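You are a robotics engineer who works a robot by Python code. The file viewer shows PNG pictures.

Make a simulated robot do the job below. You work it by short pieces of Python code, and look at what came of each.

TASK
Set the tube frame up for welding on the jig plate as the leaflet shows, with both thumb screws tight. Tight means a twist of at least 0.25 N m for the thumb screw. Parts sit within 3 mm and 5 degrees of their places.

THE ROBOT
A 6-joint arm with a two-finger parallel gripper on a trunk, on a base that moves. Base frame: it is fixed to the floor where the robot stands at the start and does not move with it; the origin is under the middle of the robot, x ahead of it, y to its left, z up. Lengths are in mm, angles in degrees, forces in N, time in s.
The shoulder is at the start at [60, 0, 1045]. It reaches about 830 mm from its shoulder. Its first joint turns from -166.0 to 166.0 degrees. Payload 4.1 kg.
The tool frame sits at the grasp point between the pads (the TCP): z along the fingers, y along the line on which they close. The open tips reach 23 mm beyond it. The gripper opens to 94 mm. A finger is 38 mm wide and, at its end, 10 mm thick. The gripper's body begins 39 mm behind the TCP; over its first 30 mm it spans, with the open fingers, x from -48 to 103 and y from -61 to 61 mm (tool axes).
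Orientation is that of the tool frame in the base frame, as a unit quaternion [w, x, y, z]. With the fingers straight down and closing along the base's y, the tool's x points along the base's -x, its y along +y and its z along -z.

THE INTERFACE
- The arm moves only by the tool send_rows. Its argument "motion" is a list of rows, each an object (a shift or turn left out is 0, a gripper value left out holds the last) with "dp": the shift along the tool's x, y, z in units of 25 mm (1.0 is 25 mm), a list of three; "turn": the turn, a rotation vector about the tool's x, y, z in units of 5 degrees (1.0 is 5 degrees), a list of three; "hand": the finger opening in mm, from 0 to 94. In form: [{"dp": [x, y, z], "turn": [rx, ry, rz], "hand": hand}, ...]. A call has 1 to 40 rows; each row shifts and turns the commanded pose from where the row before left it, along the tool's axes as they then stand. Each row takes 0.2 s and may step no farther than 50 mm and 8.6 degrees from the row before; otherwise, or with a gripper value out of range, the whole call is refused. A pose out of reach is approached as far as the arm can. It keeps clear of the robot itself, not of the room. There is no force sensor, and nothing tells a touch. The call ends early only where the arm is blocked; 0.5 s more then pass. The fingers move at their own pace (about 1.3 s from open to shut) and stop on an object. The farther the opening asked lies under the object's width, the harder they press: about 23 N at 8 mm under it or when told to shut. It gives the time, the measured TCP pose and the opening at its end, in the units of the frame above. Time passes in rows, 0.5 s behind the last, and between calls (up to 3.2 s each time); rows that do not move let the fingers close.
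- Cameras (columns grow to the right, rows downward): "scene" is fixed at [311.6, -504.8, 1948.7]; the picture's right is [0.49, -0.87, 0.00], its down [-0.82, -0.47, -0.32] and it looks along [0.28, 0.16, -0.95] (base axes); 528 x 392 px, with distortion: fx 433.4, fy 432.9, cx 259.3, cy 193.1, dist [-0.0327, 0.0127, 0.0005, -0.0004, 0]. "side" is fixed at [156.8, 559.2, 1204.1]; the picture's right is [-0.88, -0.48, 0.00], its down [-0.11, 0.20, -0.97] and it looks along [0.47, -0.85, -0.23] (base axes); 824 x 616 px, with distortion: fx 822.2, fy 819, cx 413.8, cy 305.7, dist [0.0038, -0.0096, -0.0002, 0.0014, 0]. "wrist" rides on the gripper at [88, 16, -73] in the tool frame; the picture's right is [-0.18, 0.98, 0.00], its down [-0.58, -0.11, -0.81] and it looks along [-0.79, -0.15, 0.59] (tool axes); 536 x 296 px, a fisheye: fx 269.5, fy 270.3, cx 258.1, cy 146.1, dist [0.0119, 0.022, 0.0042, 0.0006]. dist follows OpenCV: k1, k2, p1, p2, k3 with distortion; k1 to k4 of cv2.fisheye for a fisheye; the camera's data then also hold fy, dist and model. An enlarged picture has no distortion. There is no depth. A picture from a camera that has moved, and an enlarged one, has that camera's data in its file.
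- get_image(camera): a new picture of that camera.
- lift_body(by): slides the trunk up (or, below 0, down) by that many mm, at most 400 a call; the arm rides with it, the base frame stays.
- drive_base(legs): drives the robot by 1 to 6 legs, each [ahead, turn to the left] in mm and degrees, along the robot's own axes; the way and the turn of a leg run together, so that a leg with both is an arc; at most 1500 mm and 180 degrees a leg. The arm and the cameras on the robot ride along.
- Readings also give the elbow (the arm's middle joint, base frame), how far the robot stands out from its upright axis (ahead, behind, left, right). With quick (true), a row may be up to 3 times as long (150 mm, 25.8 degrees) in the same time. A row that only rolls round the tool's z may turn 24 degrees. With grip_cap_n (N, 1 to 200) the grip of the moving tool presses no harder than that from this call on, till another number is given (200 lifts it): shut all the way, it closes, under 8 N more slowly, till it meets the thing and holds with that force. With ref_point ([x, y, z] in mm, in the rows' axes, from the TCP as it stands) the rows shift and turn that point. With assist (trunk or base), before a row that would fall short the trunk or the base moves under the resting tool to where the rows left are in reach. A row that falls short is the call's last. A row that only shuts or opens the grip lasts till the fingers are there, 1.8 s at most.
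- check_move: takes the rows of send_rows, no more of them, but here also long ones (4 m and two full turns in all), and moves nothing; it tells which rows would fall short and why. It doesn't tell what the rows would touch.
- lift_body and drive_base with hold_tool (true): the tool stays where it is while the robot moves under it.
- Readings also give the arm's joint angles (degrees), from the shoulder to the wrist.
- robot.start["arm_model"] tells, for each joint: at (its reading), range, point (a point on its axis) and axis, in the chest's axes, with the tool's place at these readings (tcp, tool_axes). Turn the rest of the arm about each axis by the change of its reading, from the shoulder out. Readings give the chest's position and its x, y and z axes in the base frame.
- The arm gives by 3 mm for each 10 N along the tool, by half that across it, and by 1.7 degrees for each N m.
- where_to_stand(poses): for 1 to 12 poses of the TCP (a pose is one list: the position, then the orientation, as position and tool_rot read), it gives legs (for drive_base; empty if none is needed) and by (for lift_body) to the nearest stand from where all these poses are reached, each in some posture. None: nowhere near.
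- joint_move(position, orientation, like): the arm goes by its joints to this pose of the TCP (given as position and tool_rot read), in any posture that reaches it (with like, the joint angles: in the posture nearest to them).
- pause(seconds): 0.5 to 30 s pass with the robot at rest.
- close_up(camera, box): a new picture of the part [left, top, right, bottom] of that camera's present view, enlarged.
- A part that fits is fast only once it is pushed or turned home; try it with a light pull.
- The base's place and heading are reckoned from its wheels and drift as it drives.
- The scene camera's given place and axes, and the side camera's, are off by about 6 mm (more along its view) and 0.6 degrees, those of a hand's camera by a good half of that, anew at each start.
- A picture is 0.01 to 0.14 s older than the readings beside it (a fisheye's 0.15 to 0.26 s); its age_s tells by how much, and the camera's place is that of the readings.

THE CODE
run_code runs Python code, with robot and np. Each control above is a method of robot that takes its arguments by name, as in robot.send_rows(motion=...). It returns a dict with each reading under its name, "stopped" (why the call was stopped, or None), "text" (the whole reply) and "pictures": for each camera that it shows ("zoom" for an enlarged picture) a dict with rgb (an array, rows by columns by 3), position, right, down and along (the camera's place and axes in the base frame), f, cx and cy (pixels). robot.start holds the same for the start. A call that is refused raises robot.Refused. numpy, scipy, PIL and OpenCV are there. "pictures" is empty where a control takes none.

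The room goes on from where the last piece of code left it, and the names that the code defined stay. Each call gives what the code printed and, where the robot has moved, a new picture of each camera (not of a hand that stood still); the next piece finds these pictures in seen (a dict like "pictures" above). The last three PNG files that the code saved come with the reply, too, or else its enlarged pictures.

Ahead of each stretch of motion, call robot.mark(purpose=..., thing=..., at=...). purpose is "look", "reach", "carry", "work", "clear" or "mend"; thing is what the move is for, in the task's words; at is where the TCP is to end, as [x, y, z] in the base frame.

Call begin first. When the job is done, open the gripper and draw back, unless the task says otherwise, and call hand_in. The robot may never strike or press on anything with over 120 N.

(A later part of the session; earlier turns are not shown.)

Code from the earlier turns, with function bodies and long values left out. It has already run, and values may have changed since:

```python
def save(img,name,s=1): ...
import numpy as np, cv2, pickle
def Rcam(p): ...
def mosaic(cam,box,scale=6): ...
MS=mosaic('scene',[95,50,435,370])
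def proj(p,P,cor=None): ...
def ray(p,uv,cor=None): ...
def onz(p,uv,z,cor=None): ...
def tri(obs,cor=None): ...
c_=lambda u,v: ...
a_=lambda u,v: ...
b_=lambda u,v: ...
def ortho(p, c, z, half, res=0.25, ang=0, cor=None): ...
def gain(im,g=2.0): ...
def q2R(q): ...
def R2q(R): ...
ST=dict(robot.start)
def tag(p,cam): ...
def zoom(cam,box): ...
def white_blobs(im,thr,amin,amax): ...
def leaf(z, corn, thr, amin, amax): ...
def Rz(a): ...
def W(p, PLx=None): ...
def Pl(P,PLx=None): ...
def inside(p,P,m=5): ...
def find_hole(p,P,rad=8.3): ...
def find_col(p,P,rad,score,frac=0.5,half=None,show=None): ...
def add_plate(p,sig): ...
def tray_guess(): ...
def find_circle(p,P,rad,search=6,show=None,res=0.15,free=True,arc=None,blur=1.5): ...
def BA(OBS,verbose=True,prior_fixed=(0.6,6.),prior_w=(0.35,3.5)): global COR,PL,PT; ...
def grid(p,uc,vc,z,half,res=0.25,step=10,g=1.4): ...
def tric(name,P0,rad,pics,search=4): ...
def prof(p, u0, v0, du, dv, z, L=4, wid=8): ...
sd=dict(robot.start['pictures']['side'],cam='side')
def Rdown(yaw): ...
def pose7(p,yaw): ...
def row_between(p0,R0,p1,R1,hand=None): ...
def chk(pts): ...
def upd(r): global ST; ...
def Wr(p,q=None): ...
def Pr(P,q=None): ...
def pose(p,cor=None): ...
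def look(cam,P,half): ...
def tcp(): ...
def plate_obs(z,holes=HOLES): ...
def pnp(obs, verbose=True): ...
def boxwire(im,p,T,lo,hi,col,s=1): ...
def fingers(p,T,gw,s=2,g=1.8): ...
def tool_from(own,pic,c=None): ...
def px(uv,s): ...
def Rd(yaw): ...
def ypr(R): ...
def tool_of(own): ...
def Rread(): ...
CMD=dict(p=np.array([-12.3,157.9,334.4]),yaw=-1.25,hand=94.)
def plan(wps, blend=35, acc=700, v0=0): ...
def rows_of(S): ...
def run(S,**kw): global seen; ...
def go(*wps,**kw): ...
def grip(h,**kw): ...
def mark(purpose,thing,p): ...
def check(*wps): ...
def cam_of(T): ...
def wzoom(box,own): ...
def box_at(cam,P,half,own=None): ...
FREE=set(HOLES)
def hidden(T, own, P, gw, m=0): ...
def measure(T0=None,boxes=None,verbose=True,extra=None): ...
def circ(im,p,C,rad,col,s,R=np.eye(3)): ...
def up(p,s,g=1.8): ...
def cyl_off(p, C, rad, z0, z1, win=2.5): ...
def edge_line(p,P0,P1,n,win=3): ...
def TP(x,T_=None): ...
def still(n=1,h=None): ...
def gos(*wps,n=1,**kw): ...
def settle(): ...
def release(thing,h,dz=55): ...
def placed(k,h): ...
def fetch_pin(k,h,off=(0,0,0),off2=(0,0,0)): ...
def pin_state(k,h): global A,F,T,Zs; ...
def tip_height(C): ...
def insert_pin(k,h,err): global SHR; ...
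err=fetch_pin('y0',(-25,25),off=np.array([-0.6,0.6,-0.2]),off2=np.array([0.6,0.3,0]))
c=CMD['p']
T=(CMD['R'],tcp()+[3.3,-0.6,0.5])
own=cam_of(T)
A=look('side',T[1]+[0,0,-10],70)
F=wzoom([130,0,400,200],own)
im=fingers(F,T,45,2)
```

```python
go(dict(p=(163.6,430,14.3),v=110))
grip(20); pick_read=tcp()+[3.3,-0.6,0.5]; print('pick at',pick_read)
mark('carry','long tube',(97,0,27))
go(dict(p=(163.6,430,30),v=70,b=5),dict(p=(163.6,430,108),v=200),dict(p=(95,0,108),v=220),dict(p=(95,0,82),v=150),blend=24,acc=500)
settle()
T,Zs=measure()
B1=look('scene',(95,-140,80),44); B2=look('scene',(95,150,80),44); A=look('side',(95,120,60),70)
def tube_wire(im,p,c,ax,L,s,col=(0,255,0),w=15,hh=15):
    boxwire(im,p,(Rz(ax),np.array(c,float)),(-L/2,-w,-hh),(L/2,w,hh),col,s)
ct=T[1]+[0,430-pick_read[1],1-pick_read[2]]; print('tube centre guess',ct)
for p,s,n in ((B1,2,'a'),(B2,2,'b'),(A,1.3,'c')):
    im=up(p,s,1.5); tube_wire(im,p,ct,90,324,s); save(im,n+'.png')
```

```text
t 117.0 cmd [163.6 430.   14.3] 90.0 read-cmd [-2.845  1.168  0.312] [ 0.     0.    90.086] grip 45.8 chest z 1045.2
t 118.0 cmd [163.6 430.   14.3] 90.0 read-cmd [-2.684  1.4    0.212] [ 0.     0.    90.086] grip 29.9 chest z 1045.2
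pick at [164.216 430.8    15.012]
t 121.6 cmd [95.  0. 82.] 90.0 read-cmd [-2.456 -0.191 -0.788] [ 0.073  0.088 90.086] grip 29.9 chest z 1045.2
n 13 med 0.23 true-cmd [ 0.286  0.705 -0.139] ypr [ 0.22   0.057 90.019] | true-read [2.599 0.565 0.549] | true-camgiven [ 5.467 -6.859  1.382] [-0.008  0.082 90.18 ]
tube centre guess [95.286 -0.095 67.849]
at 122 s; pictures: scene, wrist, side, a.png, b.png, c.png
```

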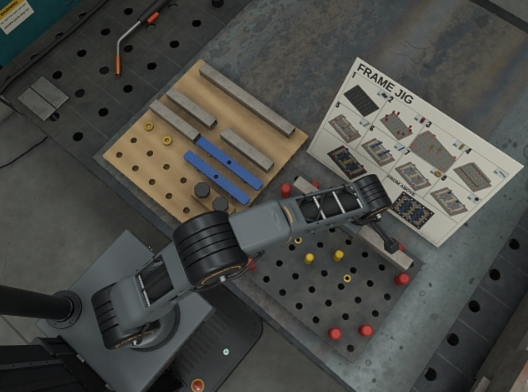

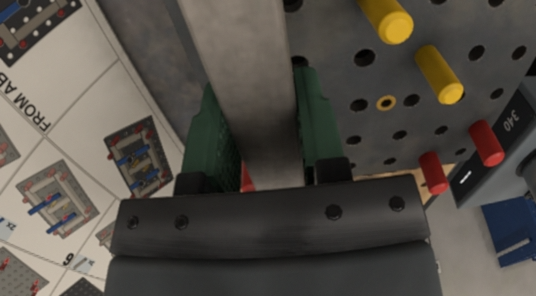

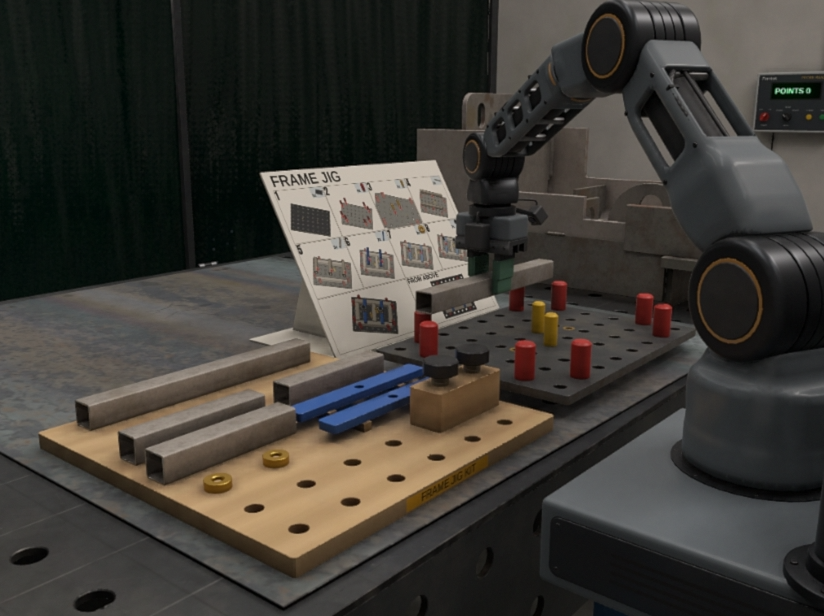

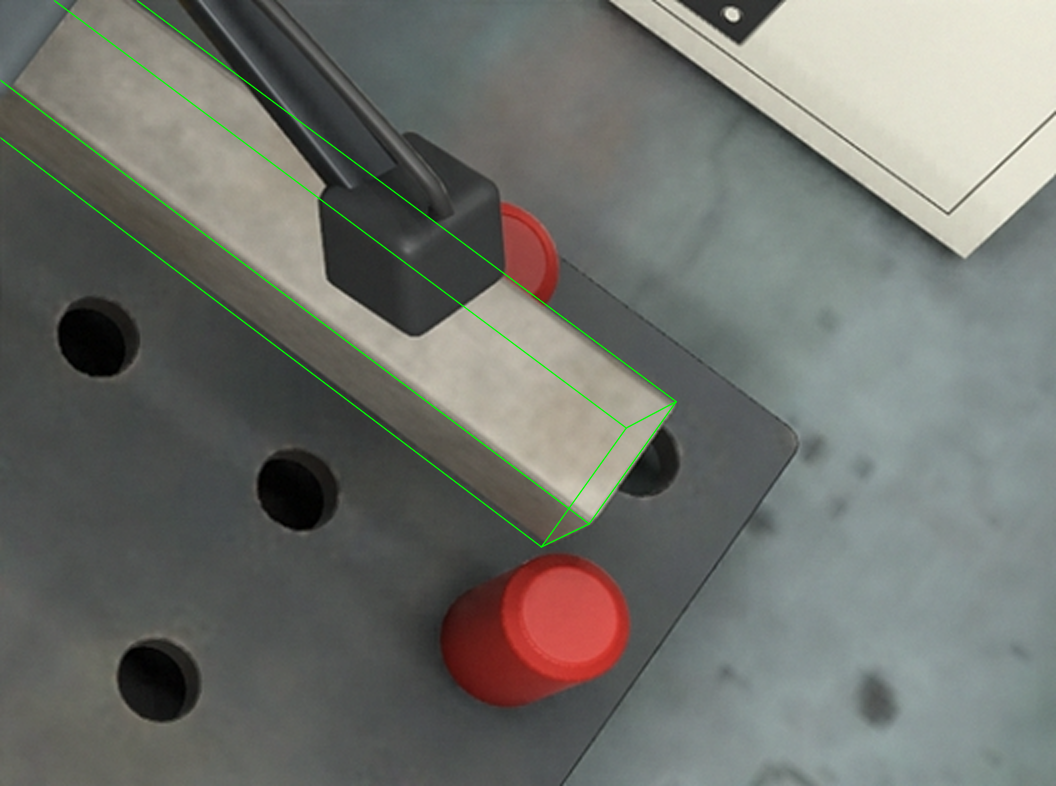

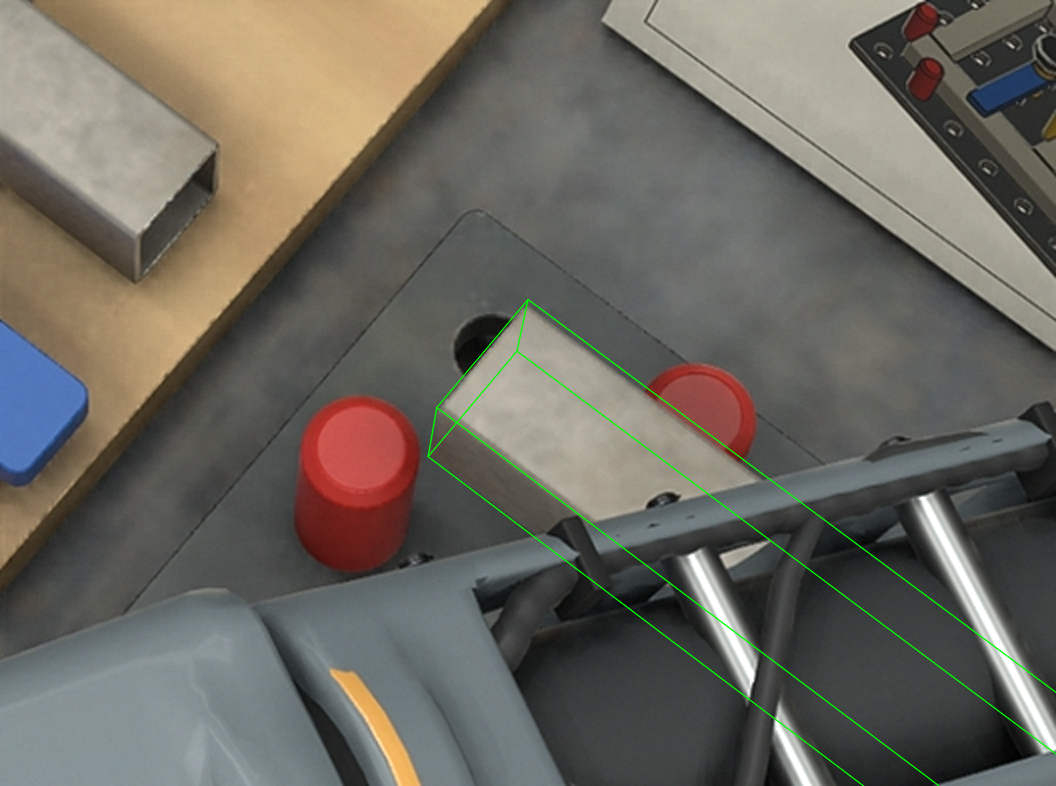

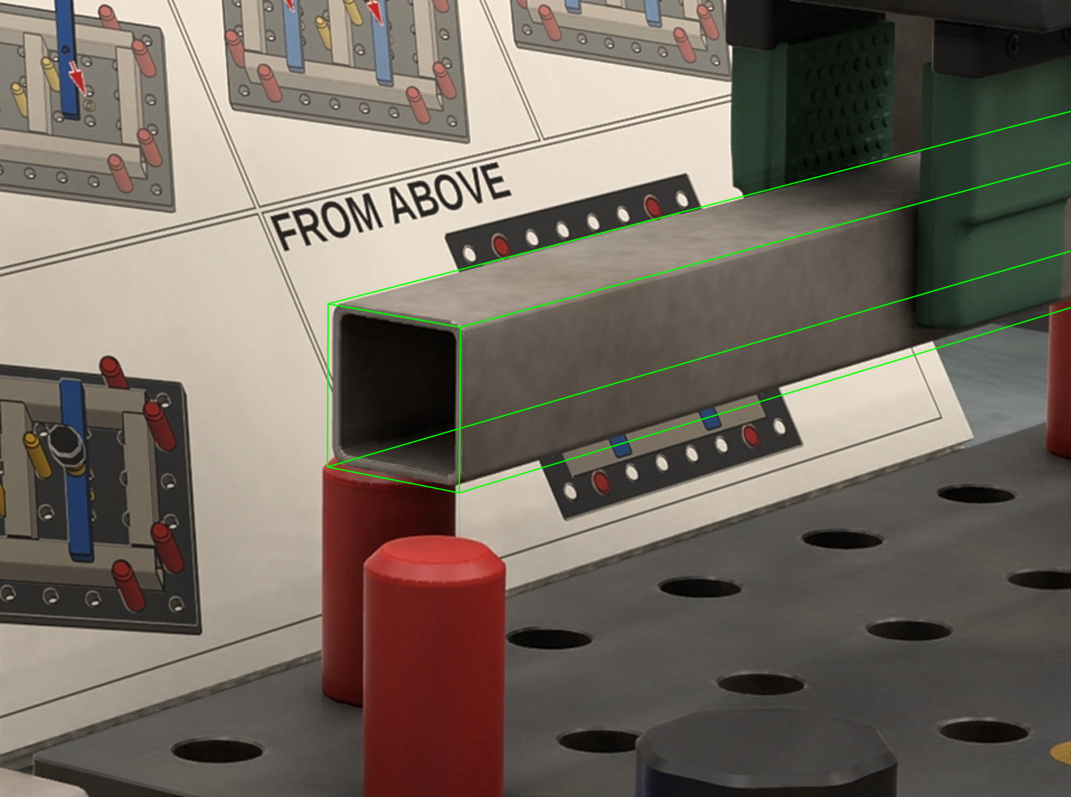

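```python
go(dict(p=(95.6,0.2,60),v=50,b=3),dict(p=(95.6,0.2,31),v=60,b=1.5),dict(p=(98.2,0.2,30),v=15,b=1),dict(p=(98.2,0.2,27.8),v=15))
release('long tube',45)
c=CMD['p']
for h in list(FREE):
    if h[0]==75 and abs(h[1])<170: FREE.discard(h)
mark('reach','long tube',(222,430,14))
go(dict(p=(c[0],c[1],92)),dict(p=(190,330,92)),dict(p=(221.7,429.5,80)),dict(p=(221.7,429.5,42),b=5),dict(p=(221.7,429.5,14.3),v=110),blend=24)
B1=look('scene',(97,-140,30),44); B2=look('scene',(97,150,30),44)
for p,s,n in ((B1,2,'a'),(B2,2,'b')):
    im=up(p,s,1.5); tube_wire(im,p,(97,0,15),90,324,s); save(im,n+'.png')
print(tcp()+[3.3,-0.6,0.5])
```

```text
t 123.6 cmd [98.2  0.2 27.8] 90.0 read-cmd [-3.007  0.696 -0.388] [-0.088  0.074 89.924] grip 29.9 chest z 1045.3
t 124.4 cmd [98.2  0.2 27.8] 90.0 read-cmd [-0.996  0.246 -0.288] [-0.088  0.074 89.924] grip 45.0 chest z 1045.2
t 127.7 cmd [221.7 429.5  14.3] 90.0 read-cmd [-1.599  2.211  0.812] [-0.088  0.074 89.924] grip 45.0 chest z 1045.3
[223.401 431.111  15.612]
at 128 s; pictures: scene, wrist, side, a.png, b.png
```

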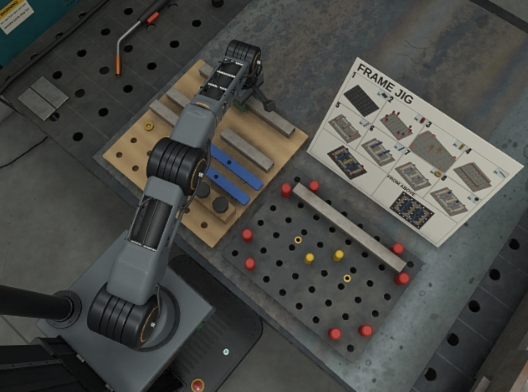

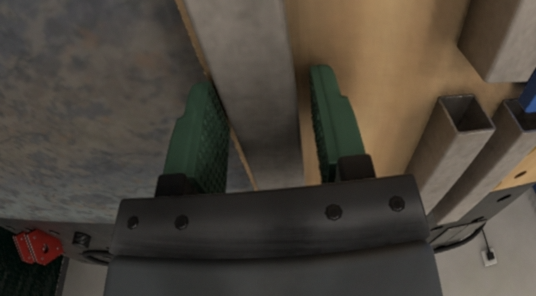

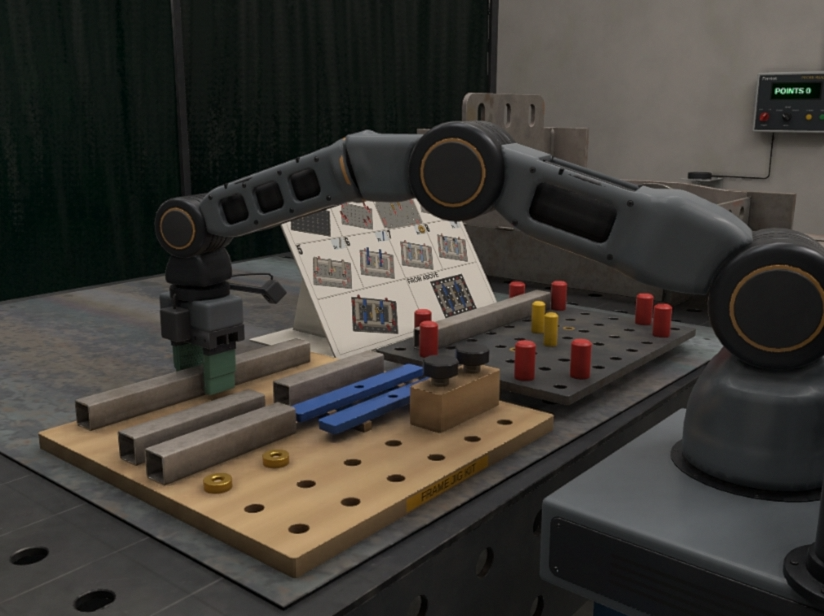

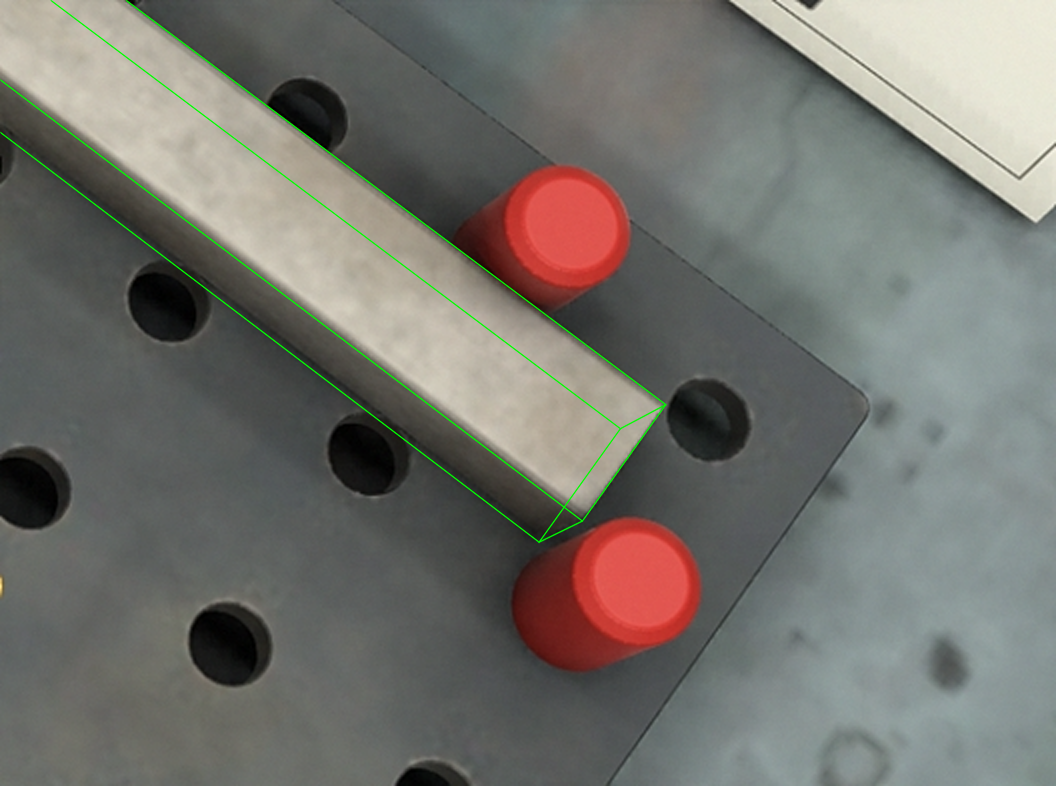

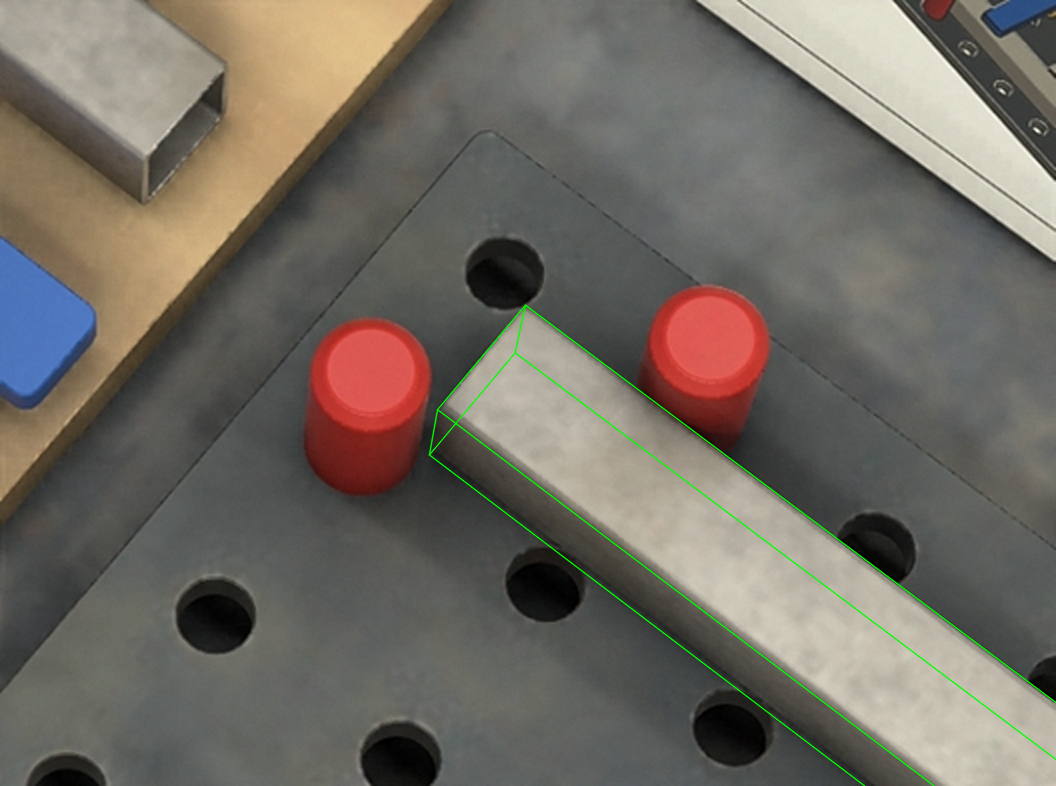

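```python
grip(20); pick_read=tcp()+[3.3,-0.6,0.5]; print('pick at',pick_read)
mark('carry','long tube',(-97,0,27))
go(dict(p=(221.7,429.5,30),v=70,b=5),dict(p=(221.7,429.5,80),v=200),dict(p=(160,380,112),v=220),dict(p=(-95.6,0.5,112),v=220),dict(p=(-95.6,0.5,83),v=150),blend=24,acc=500)
settle()
T,Zs=measure()
B1=look('scene',(-95,-140,80),44); B2=look('scene',(-95,150,80),44); A=look('side',(-95,120,60),70)
ct=T[1]+[0,430-pick_read[1],1-pick_read[2]]; print('tube centre guess',ct)
for p,s,n in ((B1,2,'a'),(B2,2,'b'),(A,1.3,'c')):
    im=up(p,s,1.5); tube_wire(im,p,ct,90,324,s); save(im,n+'.png')
```

```text
t 128.4 cmd [221.7 429.5  14.3] 90.0 read-cmd [-1.34   2.461  0.512] [-0.088  0.074 89.924] grip 30.3 chest z 1045.2
pick at [223.66  431.361  15.312]
t 132.3 cmd [-95.6   0.5  83. ] 90.0 read-cmd [-1.68  -0.078 -0.188] [-0.014  0.161 89.924] grip 30.3 chest z 1045.2
n 7 med 0.2 true-cmd [1.343 0.528 0.094] ypr [ 0.12   0.005 89.858] | true-read [3.005 0.704 0.182] | true-camgiven [ 6.839 -8.124 -0.031] [ 0.089  0.143 90.02 ]
tube centre guess [-94.257  -0.333  68.782]
at 133 s; pictures: scene, wrist, side, a.png, b.png, c.png
```

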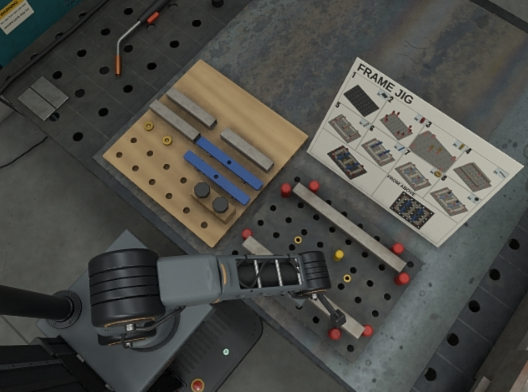

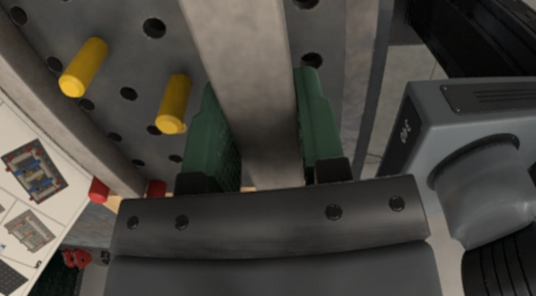

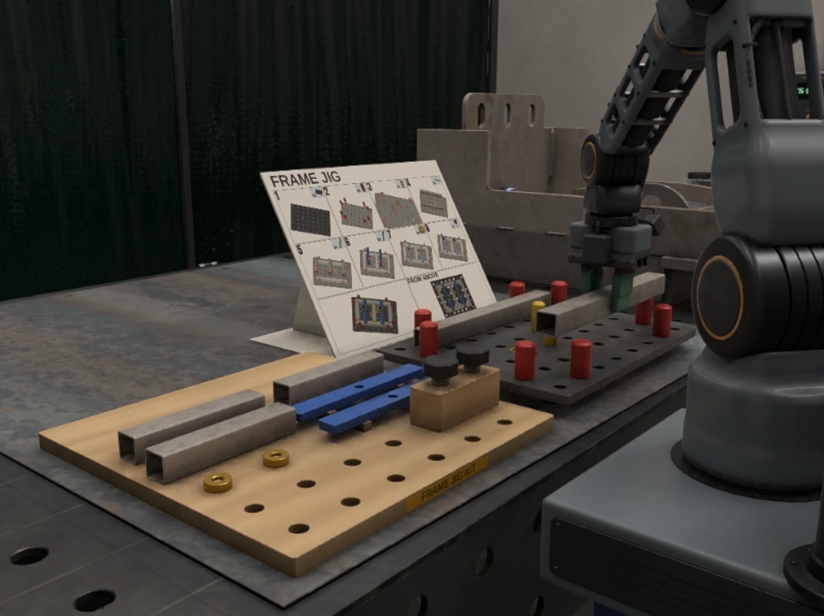

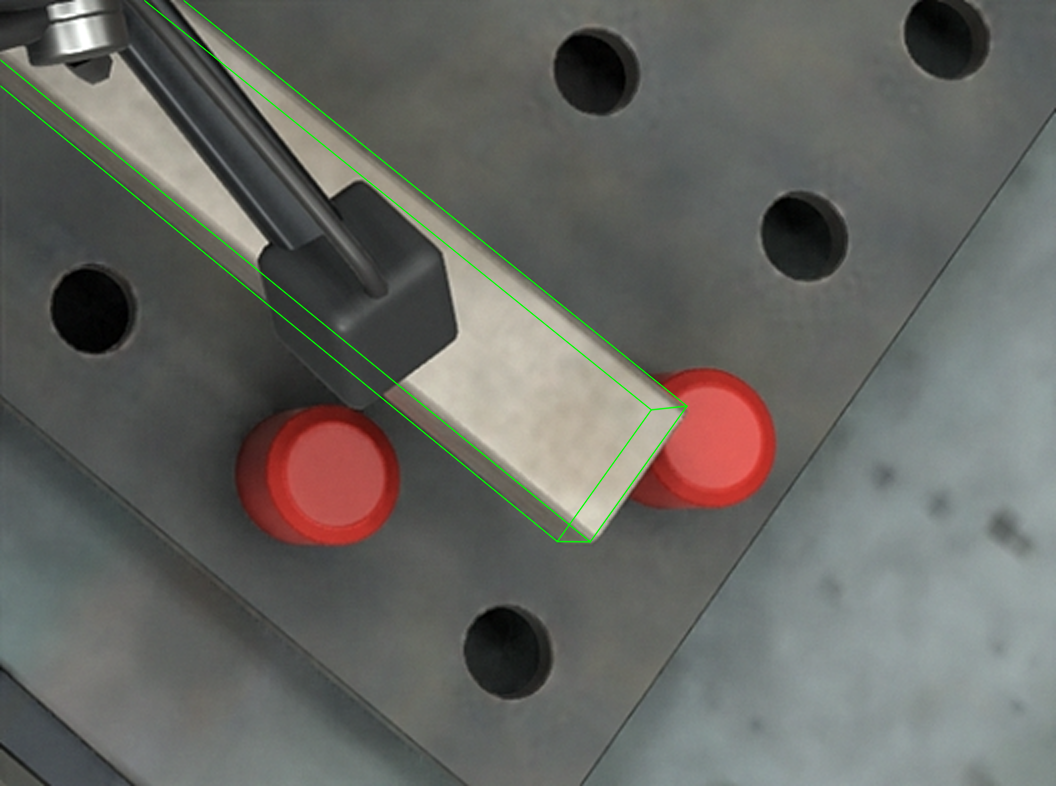

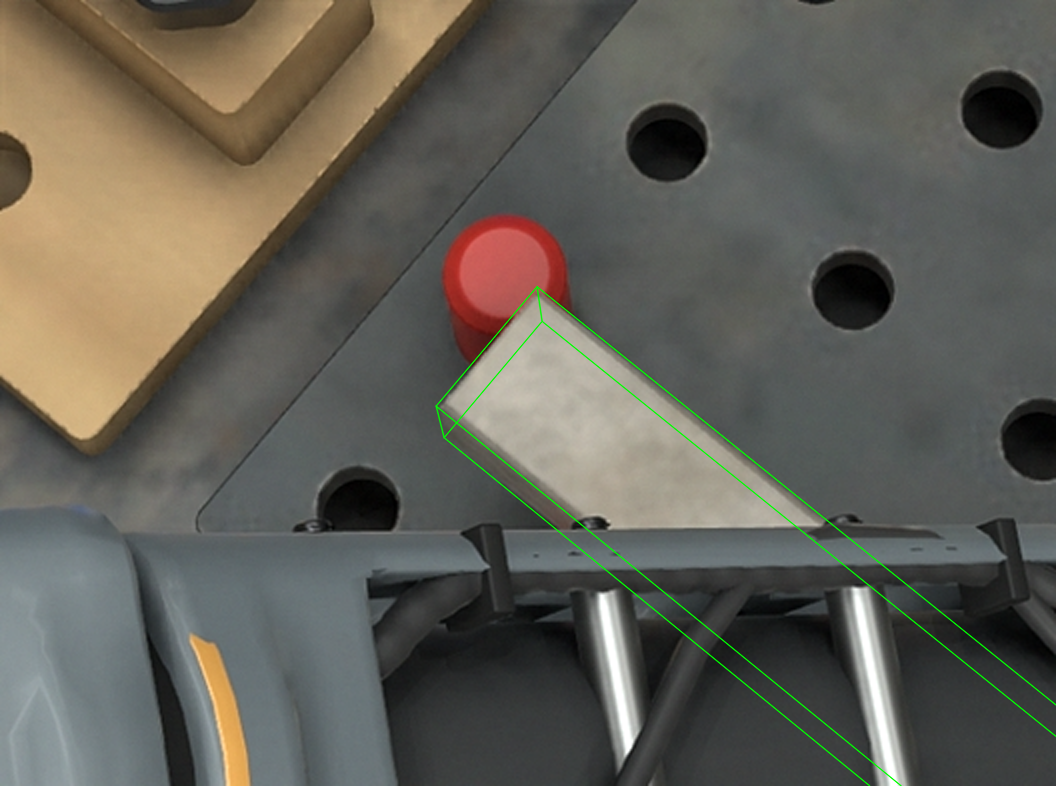

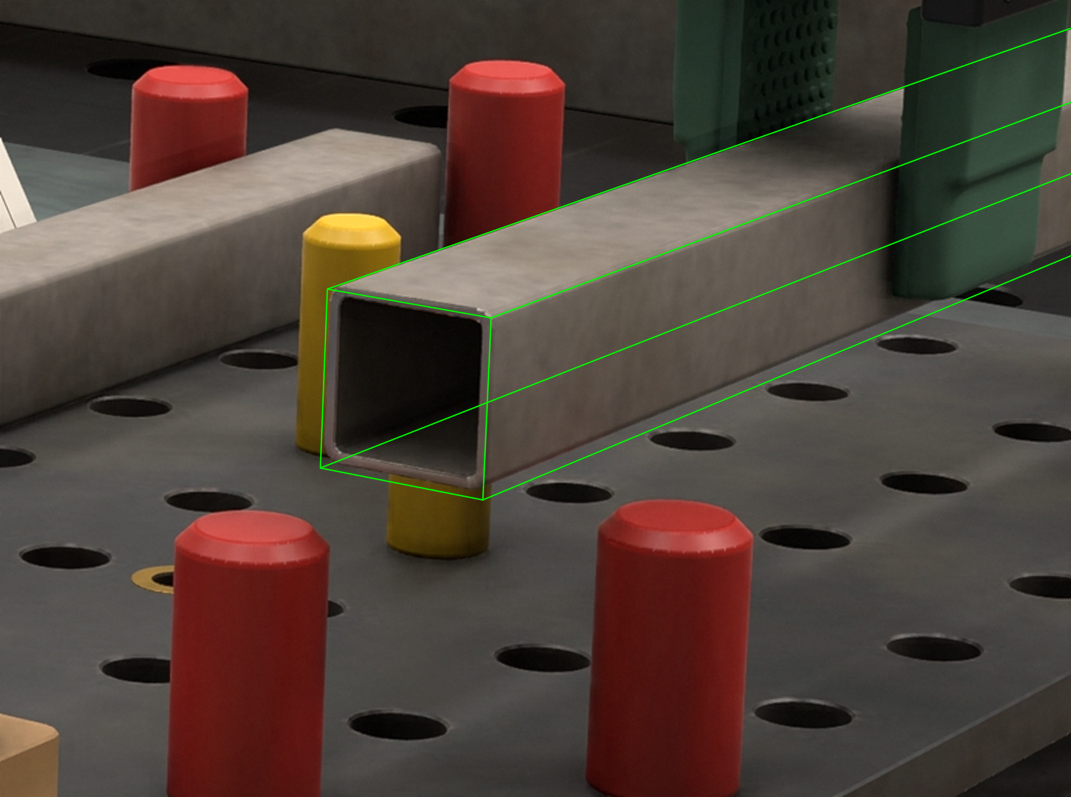

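```python
go(dict(p=(-97,1.0,76),v=30,b=3),dict(p=(-97,1.0,31),v=60,b=1.5),dict(p=(-99.6,1.0,30),v=15,b=1),dict(p=(-99.6,1.0,27.6),v=15))
release('long tube',45)
c=CMD['p']
for h in list(FREE):
    if h[0]==-75 and abs(h[1])<170: FREE.discard(h)
mark('reach','short tube',(106,330,14))
go(dict(p=(c[0],c[1],95)),dict(p=(105,329,95)),dict(p=(105,329,42),b=5),dict(p=(105,329,14),v=110),blend=24)
B1=look('scene',(-97,-140,30),44); B2=look('scene',(-97,150,30),44)
for p,s,n in ((B1,2,'a'),(B2,2,'b')):
    im=up(p,s,1.5); tube_wire(im,p,(-97,0,15),90,324,s); save(im,n+'.png')
print(tcp()+[3.1,0,0.5])
```

```text
t 134.4 cmd [-99.6   1.   27.6] 90.0 read-cmd [-0.052 -1.514  0.712] [-0.088  0.074 89.924] grip 30.3 chest z 1045.3
t 135.2 cmd [-99.6   1.   27.6] 90.0 read-cmd [-2.233 -0.688 -1.088] [-0.088  0.074 89.924] grip 44.9 chest z 1045.2
t 138.3 cmd [105. 329.  14.] 90.0 read-cmd [ 7.611  2.336 19.312] [ 0.078 -3.653 89.836] grip 49.1 chest z 1045.7
[115.711 331.336  33.812]
at 139 s; pictures: scene, wrist, side, a.png, b.png
```

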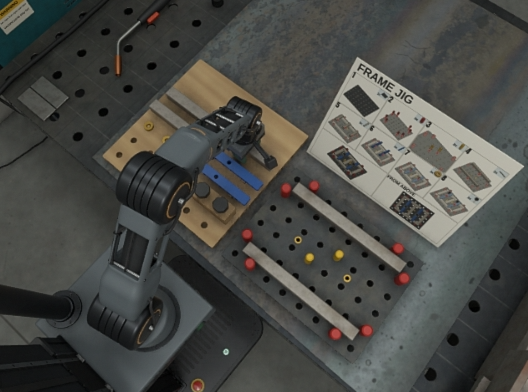

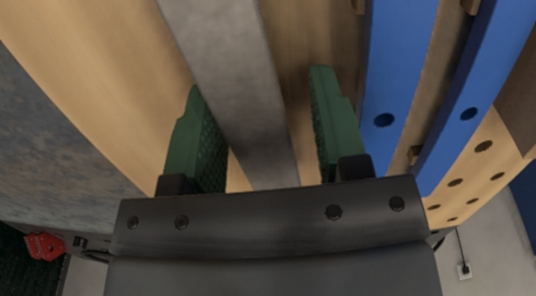

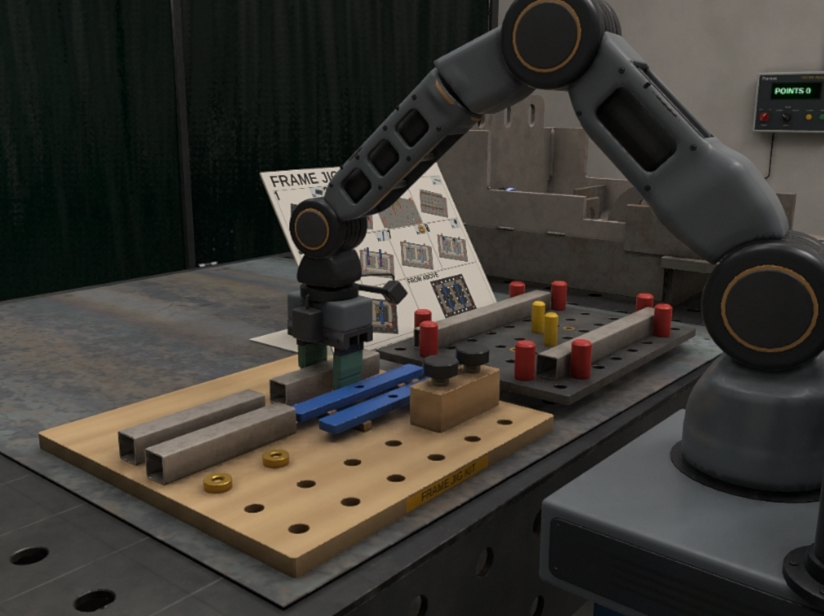

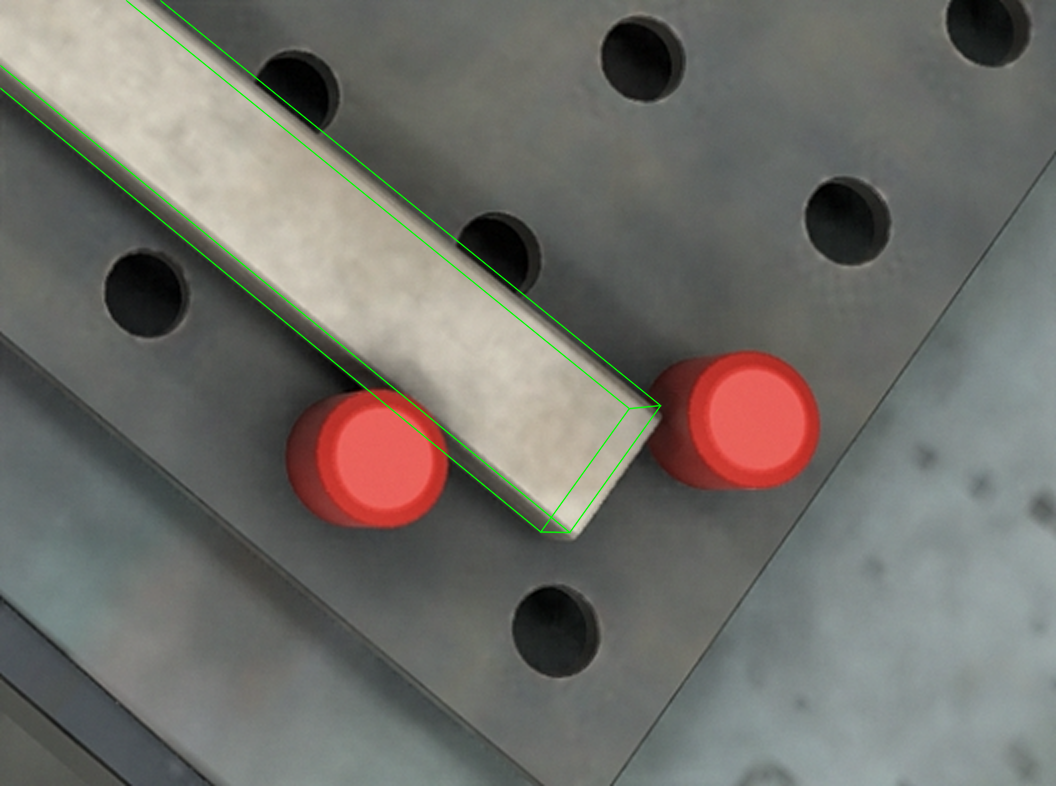

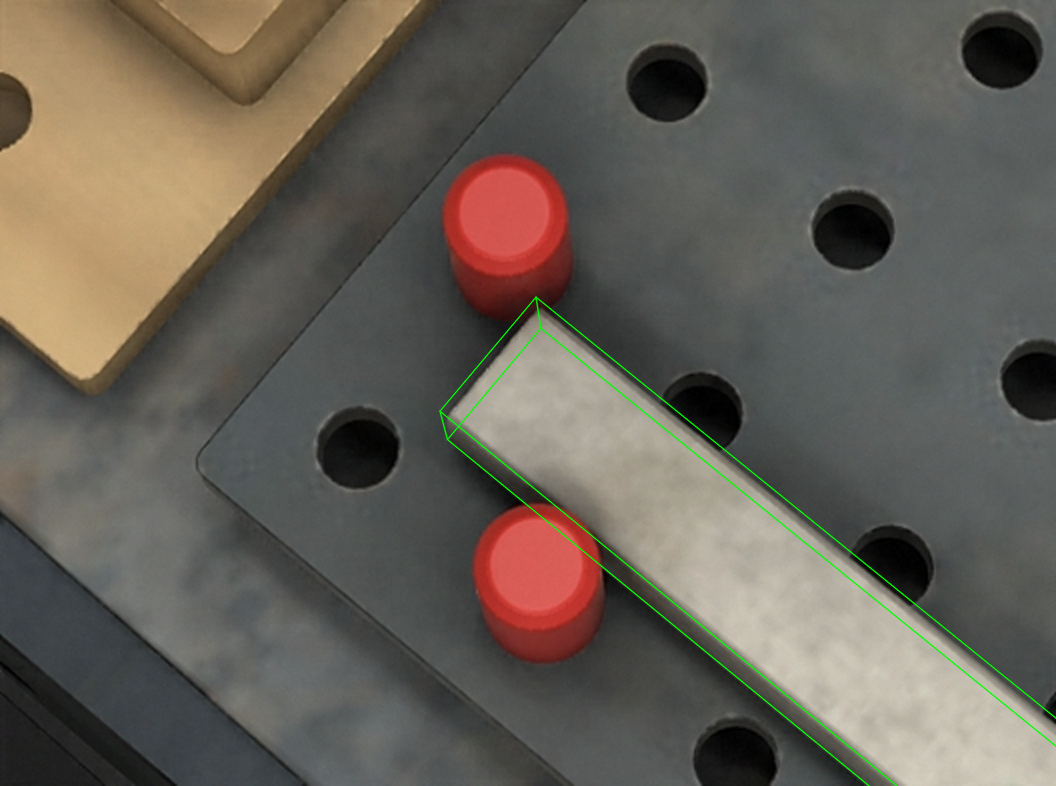

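```python
T=(Rread(),tcp()+[3.1,0,0.5]); own=cam_of(T)
A=look('side',T[1]+[0,0,-15],70); F=wzoom([130,0,400,200],own)
im=fingers(A,T,49,1.4); tube_wire(im,A,(106,330,1),90,163,1.4); save(im,'a.png')
im=fingers(F,T,49,2); tube_wire(im,F,(106,330,1),90,163,2); save(im,'b.png')
S=plan([dict(p=(105,329,95))]); 
c0=dict(CMD); CMD.update(p=np.array([-99.6,1,27.6])); print(plan([dict(p=(-99.6,1,95)),dict(p=(105,329,95)),dict(p=(105,329,42),b=5),dict(p=(105,329,14),v=110)],blend=24)); CMD.update(c0)
print(ST['text'])
```

```text
[[-99.6     1.     45.518  90.     45.   ]
 [-97.471   4.414  86.629  90.     45.   ]
 [-74.284  41.584  95.     90.     45.   ]
 [-49.725  80.955  95.     90.     45.   ]
 [-25.167 120.326  95.     90.     45.   ]
 [ -0.608 159.697  95.     90.     45.   ]
 [ 23.951 199.068  95.     90.     45.   ]
 [ 48.51  238.439  95.     90.     45.   ]
 [ 73.069 277.81   95.     90.     45.   ]
 [ 97.562 317.076  93.677  90.     45.   ]
 [105.    329.     55.043  90.     45.   ]
 [105.    329.     28.82   90.     45.   ]
 [105.    329.     14.     90.     45.   ]]
t: 138.3
position: [716.6, -232.8, 919.7]
tool_rot: [0.021, -0.64, 0.768, -0.024]
grip_width: 49.1
joint angles: [-12.2, 34.0, 0.0, 95.7, -0.9, 46.7, -78.3]
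elbow: [422.8, -235.5, 1284.3]
joints allow a turn about the tool's z of: [250.0, -90.0]
trunk travel left (down, up): [-475.0, 115.0]
robot x, y, heading: [159.6, -221.6, -11.1]
stands out: [593.0, 255.0, 268.0, 268.0]
chest position: [159.6, -225.8, 1045.7]
chest axes: [[0.9801, -0.1984, 0.0008], [0.1984, 0.9801, 0.0002], [-0.0008, -0.0001, 1.0]]
at 139 s; pictures: a.png, b.png
```

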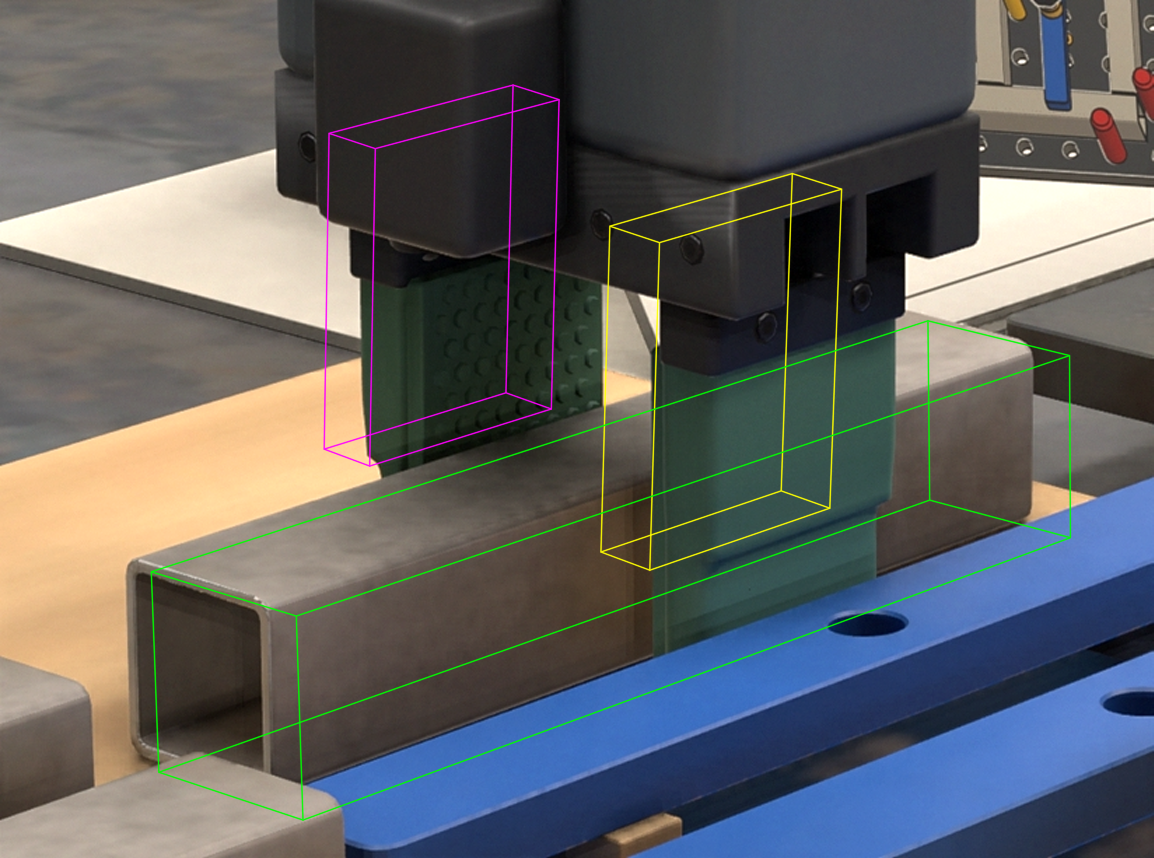

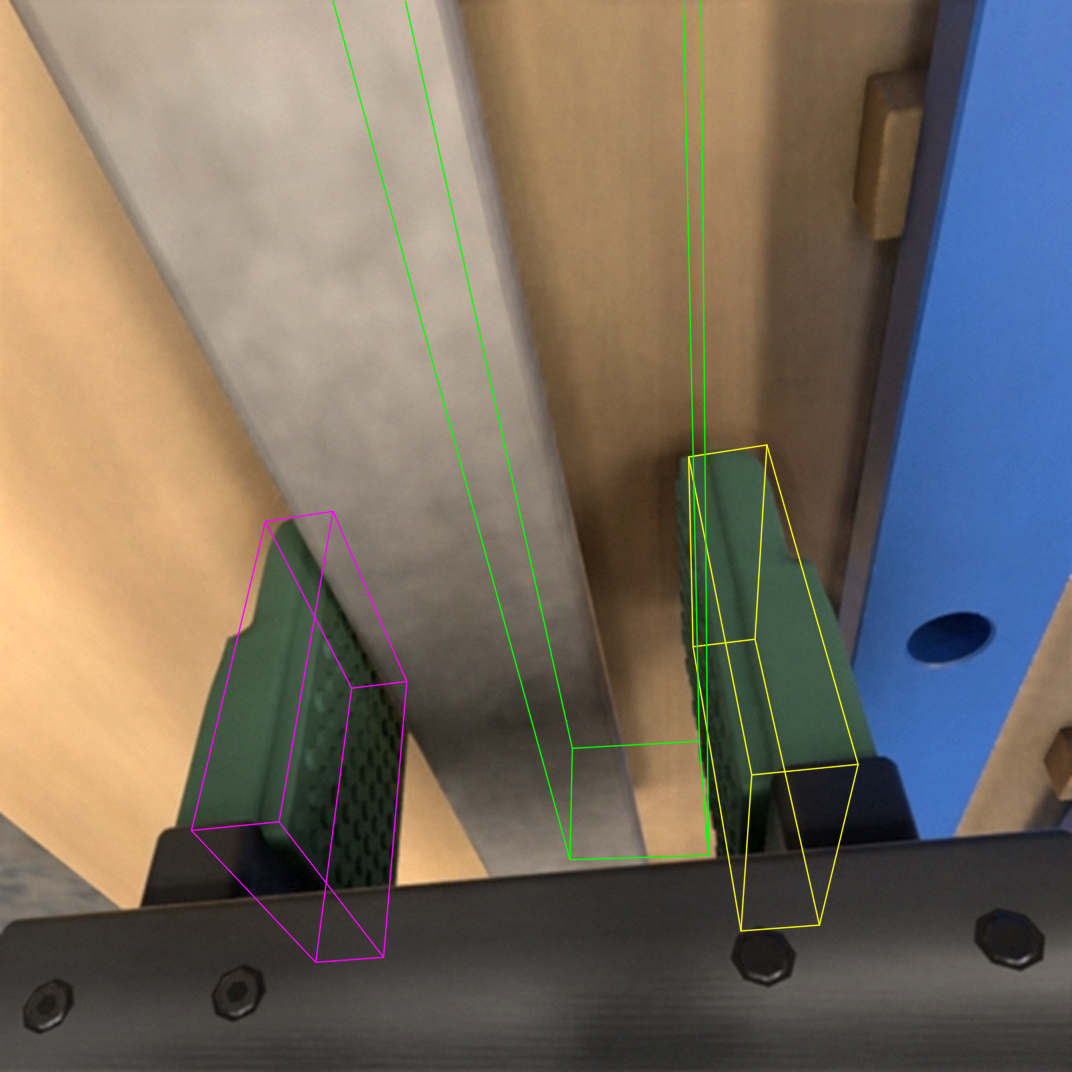

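```python
settle(); print(tcp()+[3.1,0,0.5],ypr(Rread()),ST['grip_width'])
T=(Rread(),tcp()+[3.1,0,0.5]); own=cam_of(T)
A=look('side',T[1]+[0,0,-5],80); F=wzoom([130,0,400,200],own); B=look('scene',(106,290,16),44)
save(grid(B,110,290,16,(40,60),0.12,10),'c.png')
c=(112.5,330.5,1); an=91.5
im=fingers(A,T,45,1.4); tube_wire(im,A,c,an,163,1.4); save(im,'a.png')
im=fingers(F,T,45,2); tube_wire(im,F,c,an,163,2); save(im,'b.png')
```

```text
[105.757 331.878  14.012] [ 0.     0.    89.924] 44.8
at 139 s; pictures: scene, wrist, side, c.png, a.png, b.png
```

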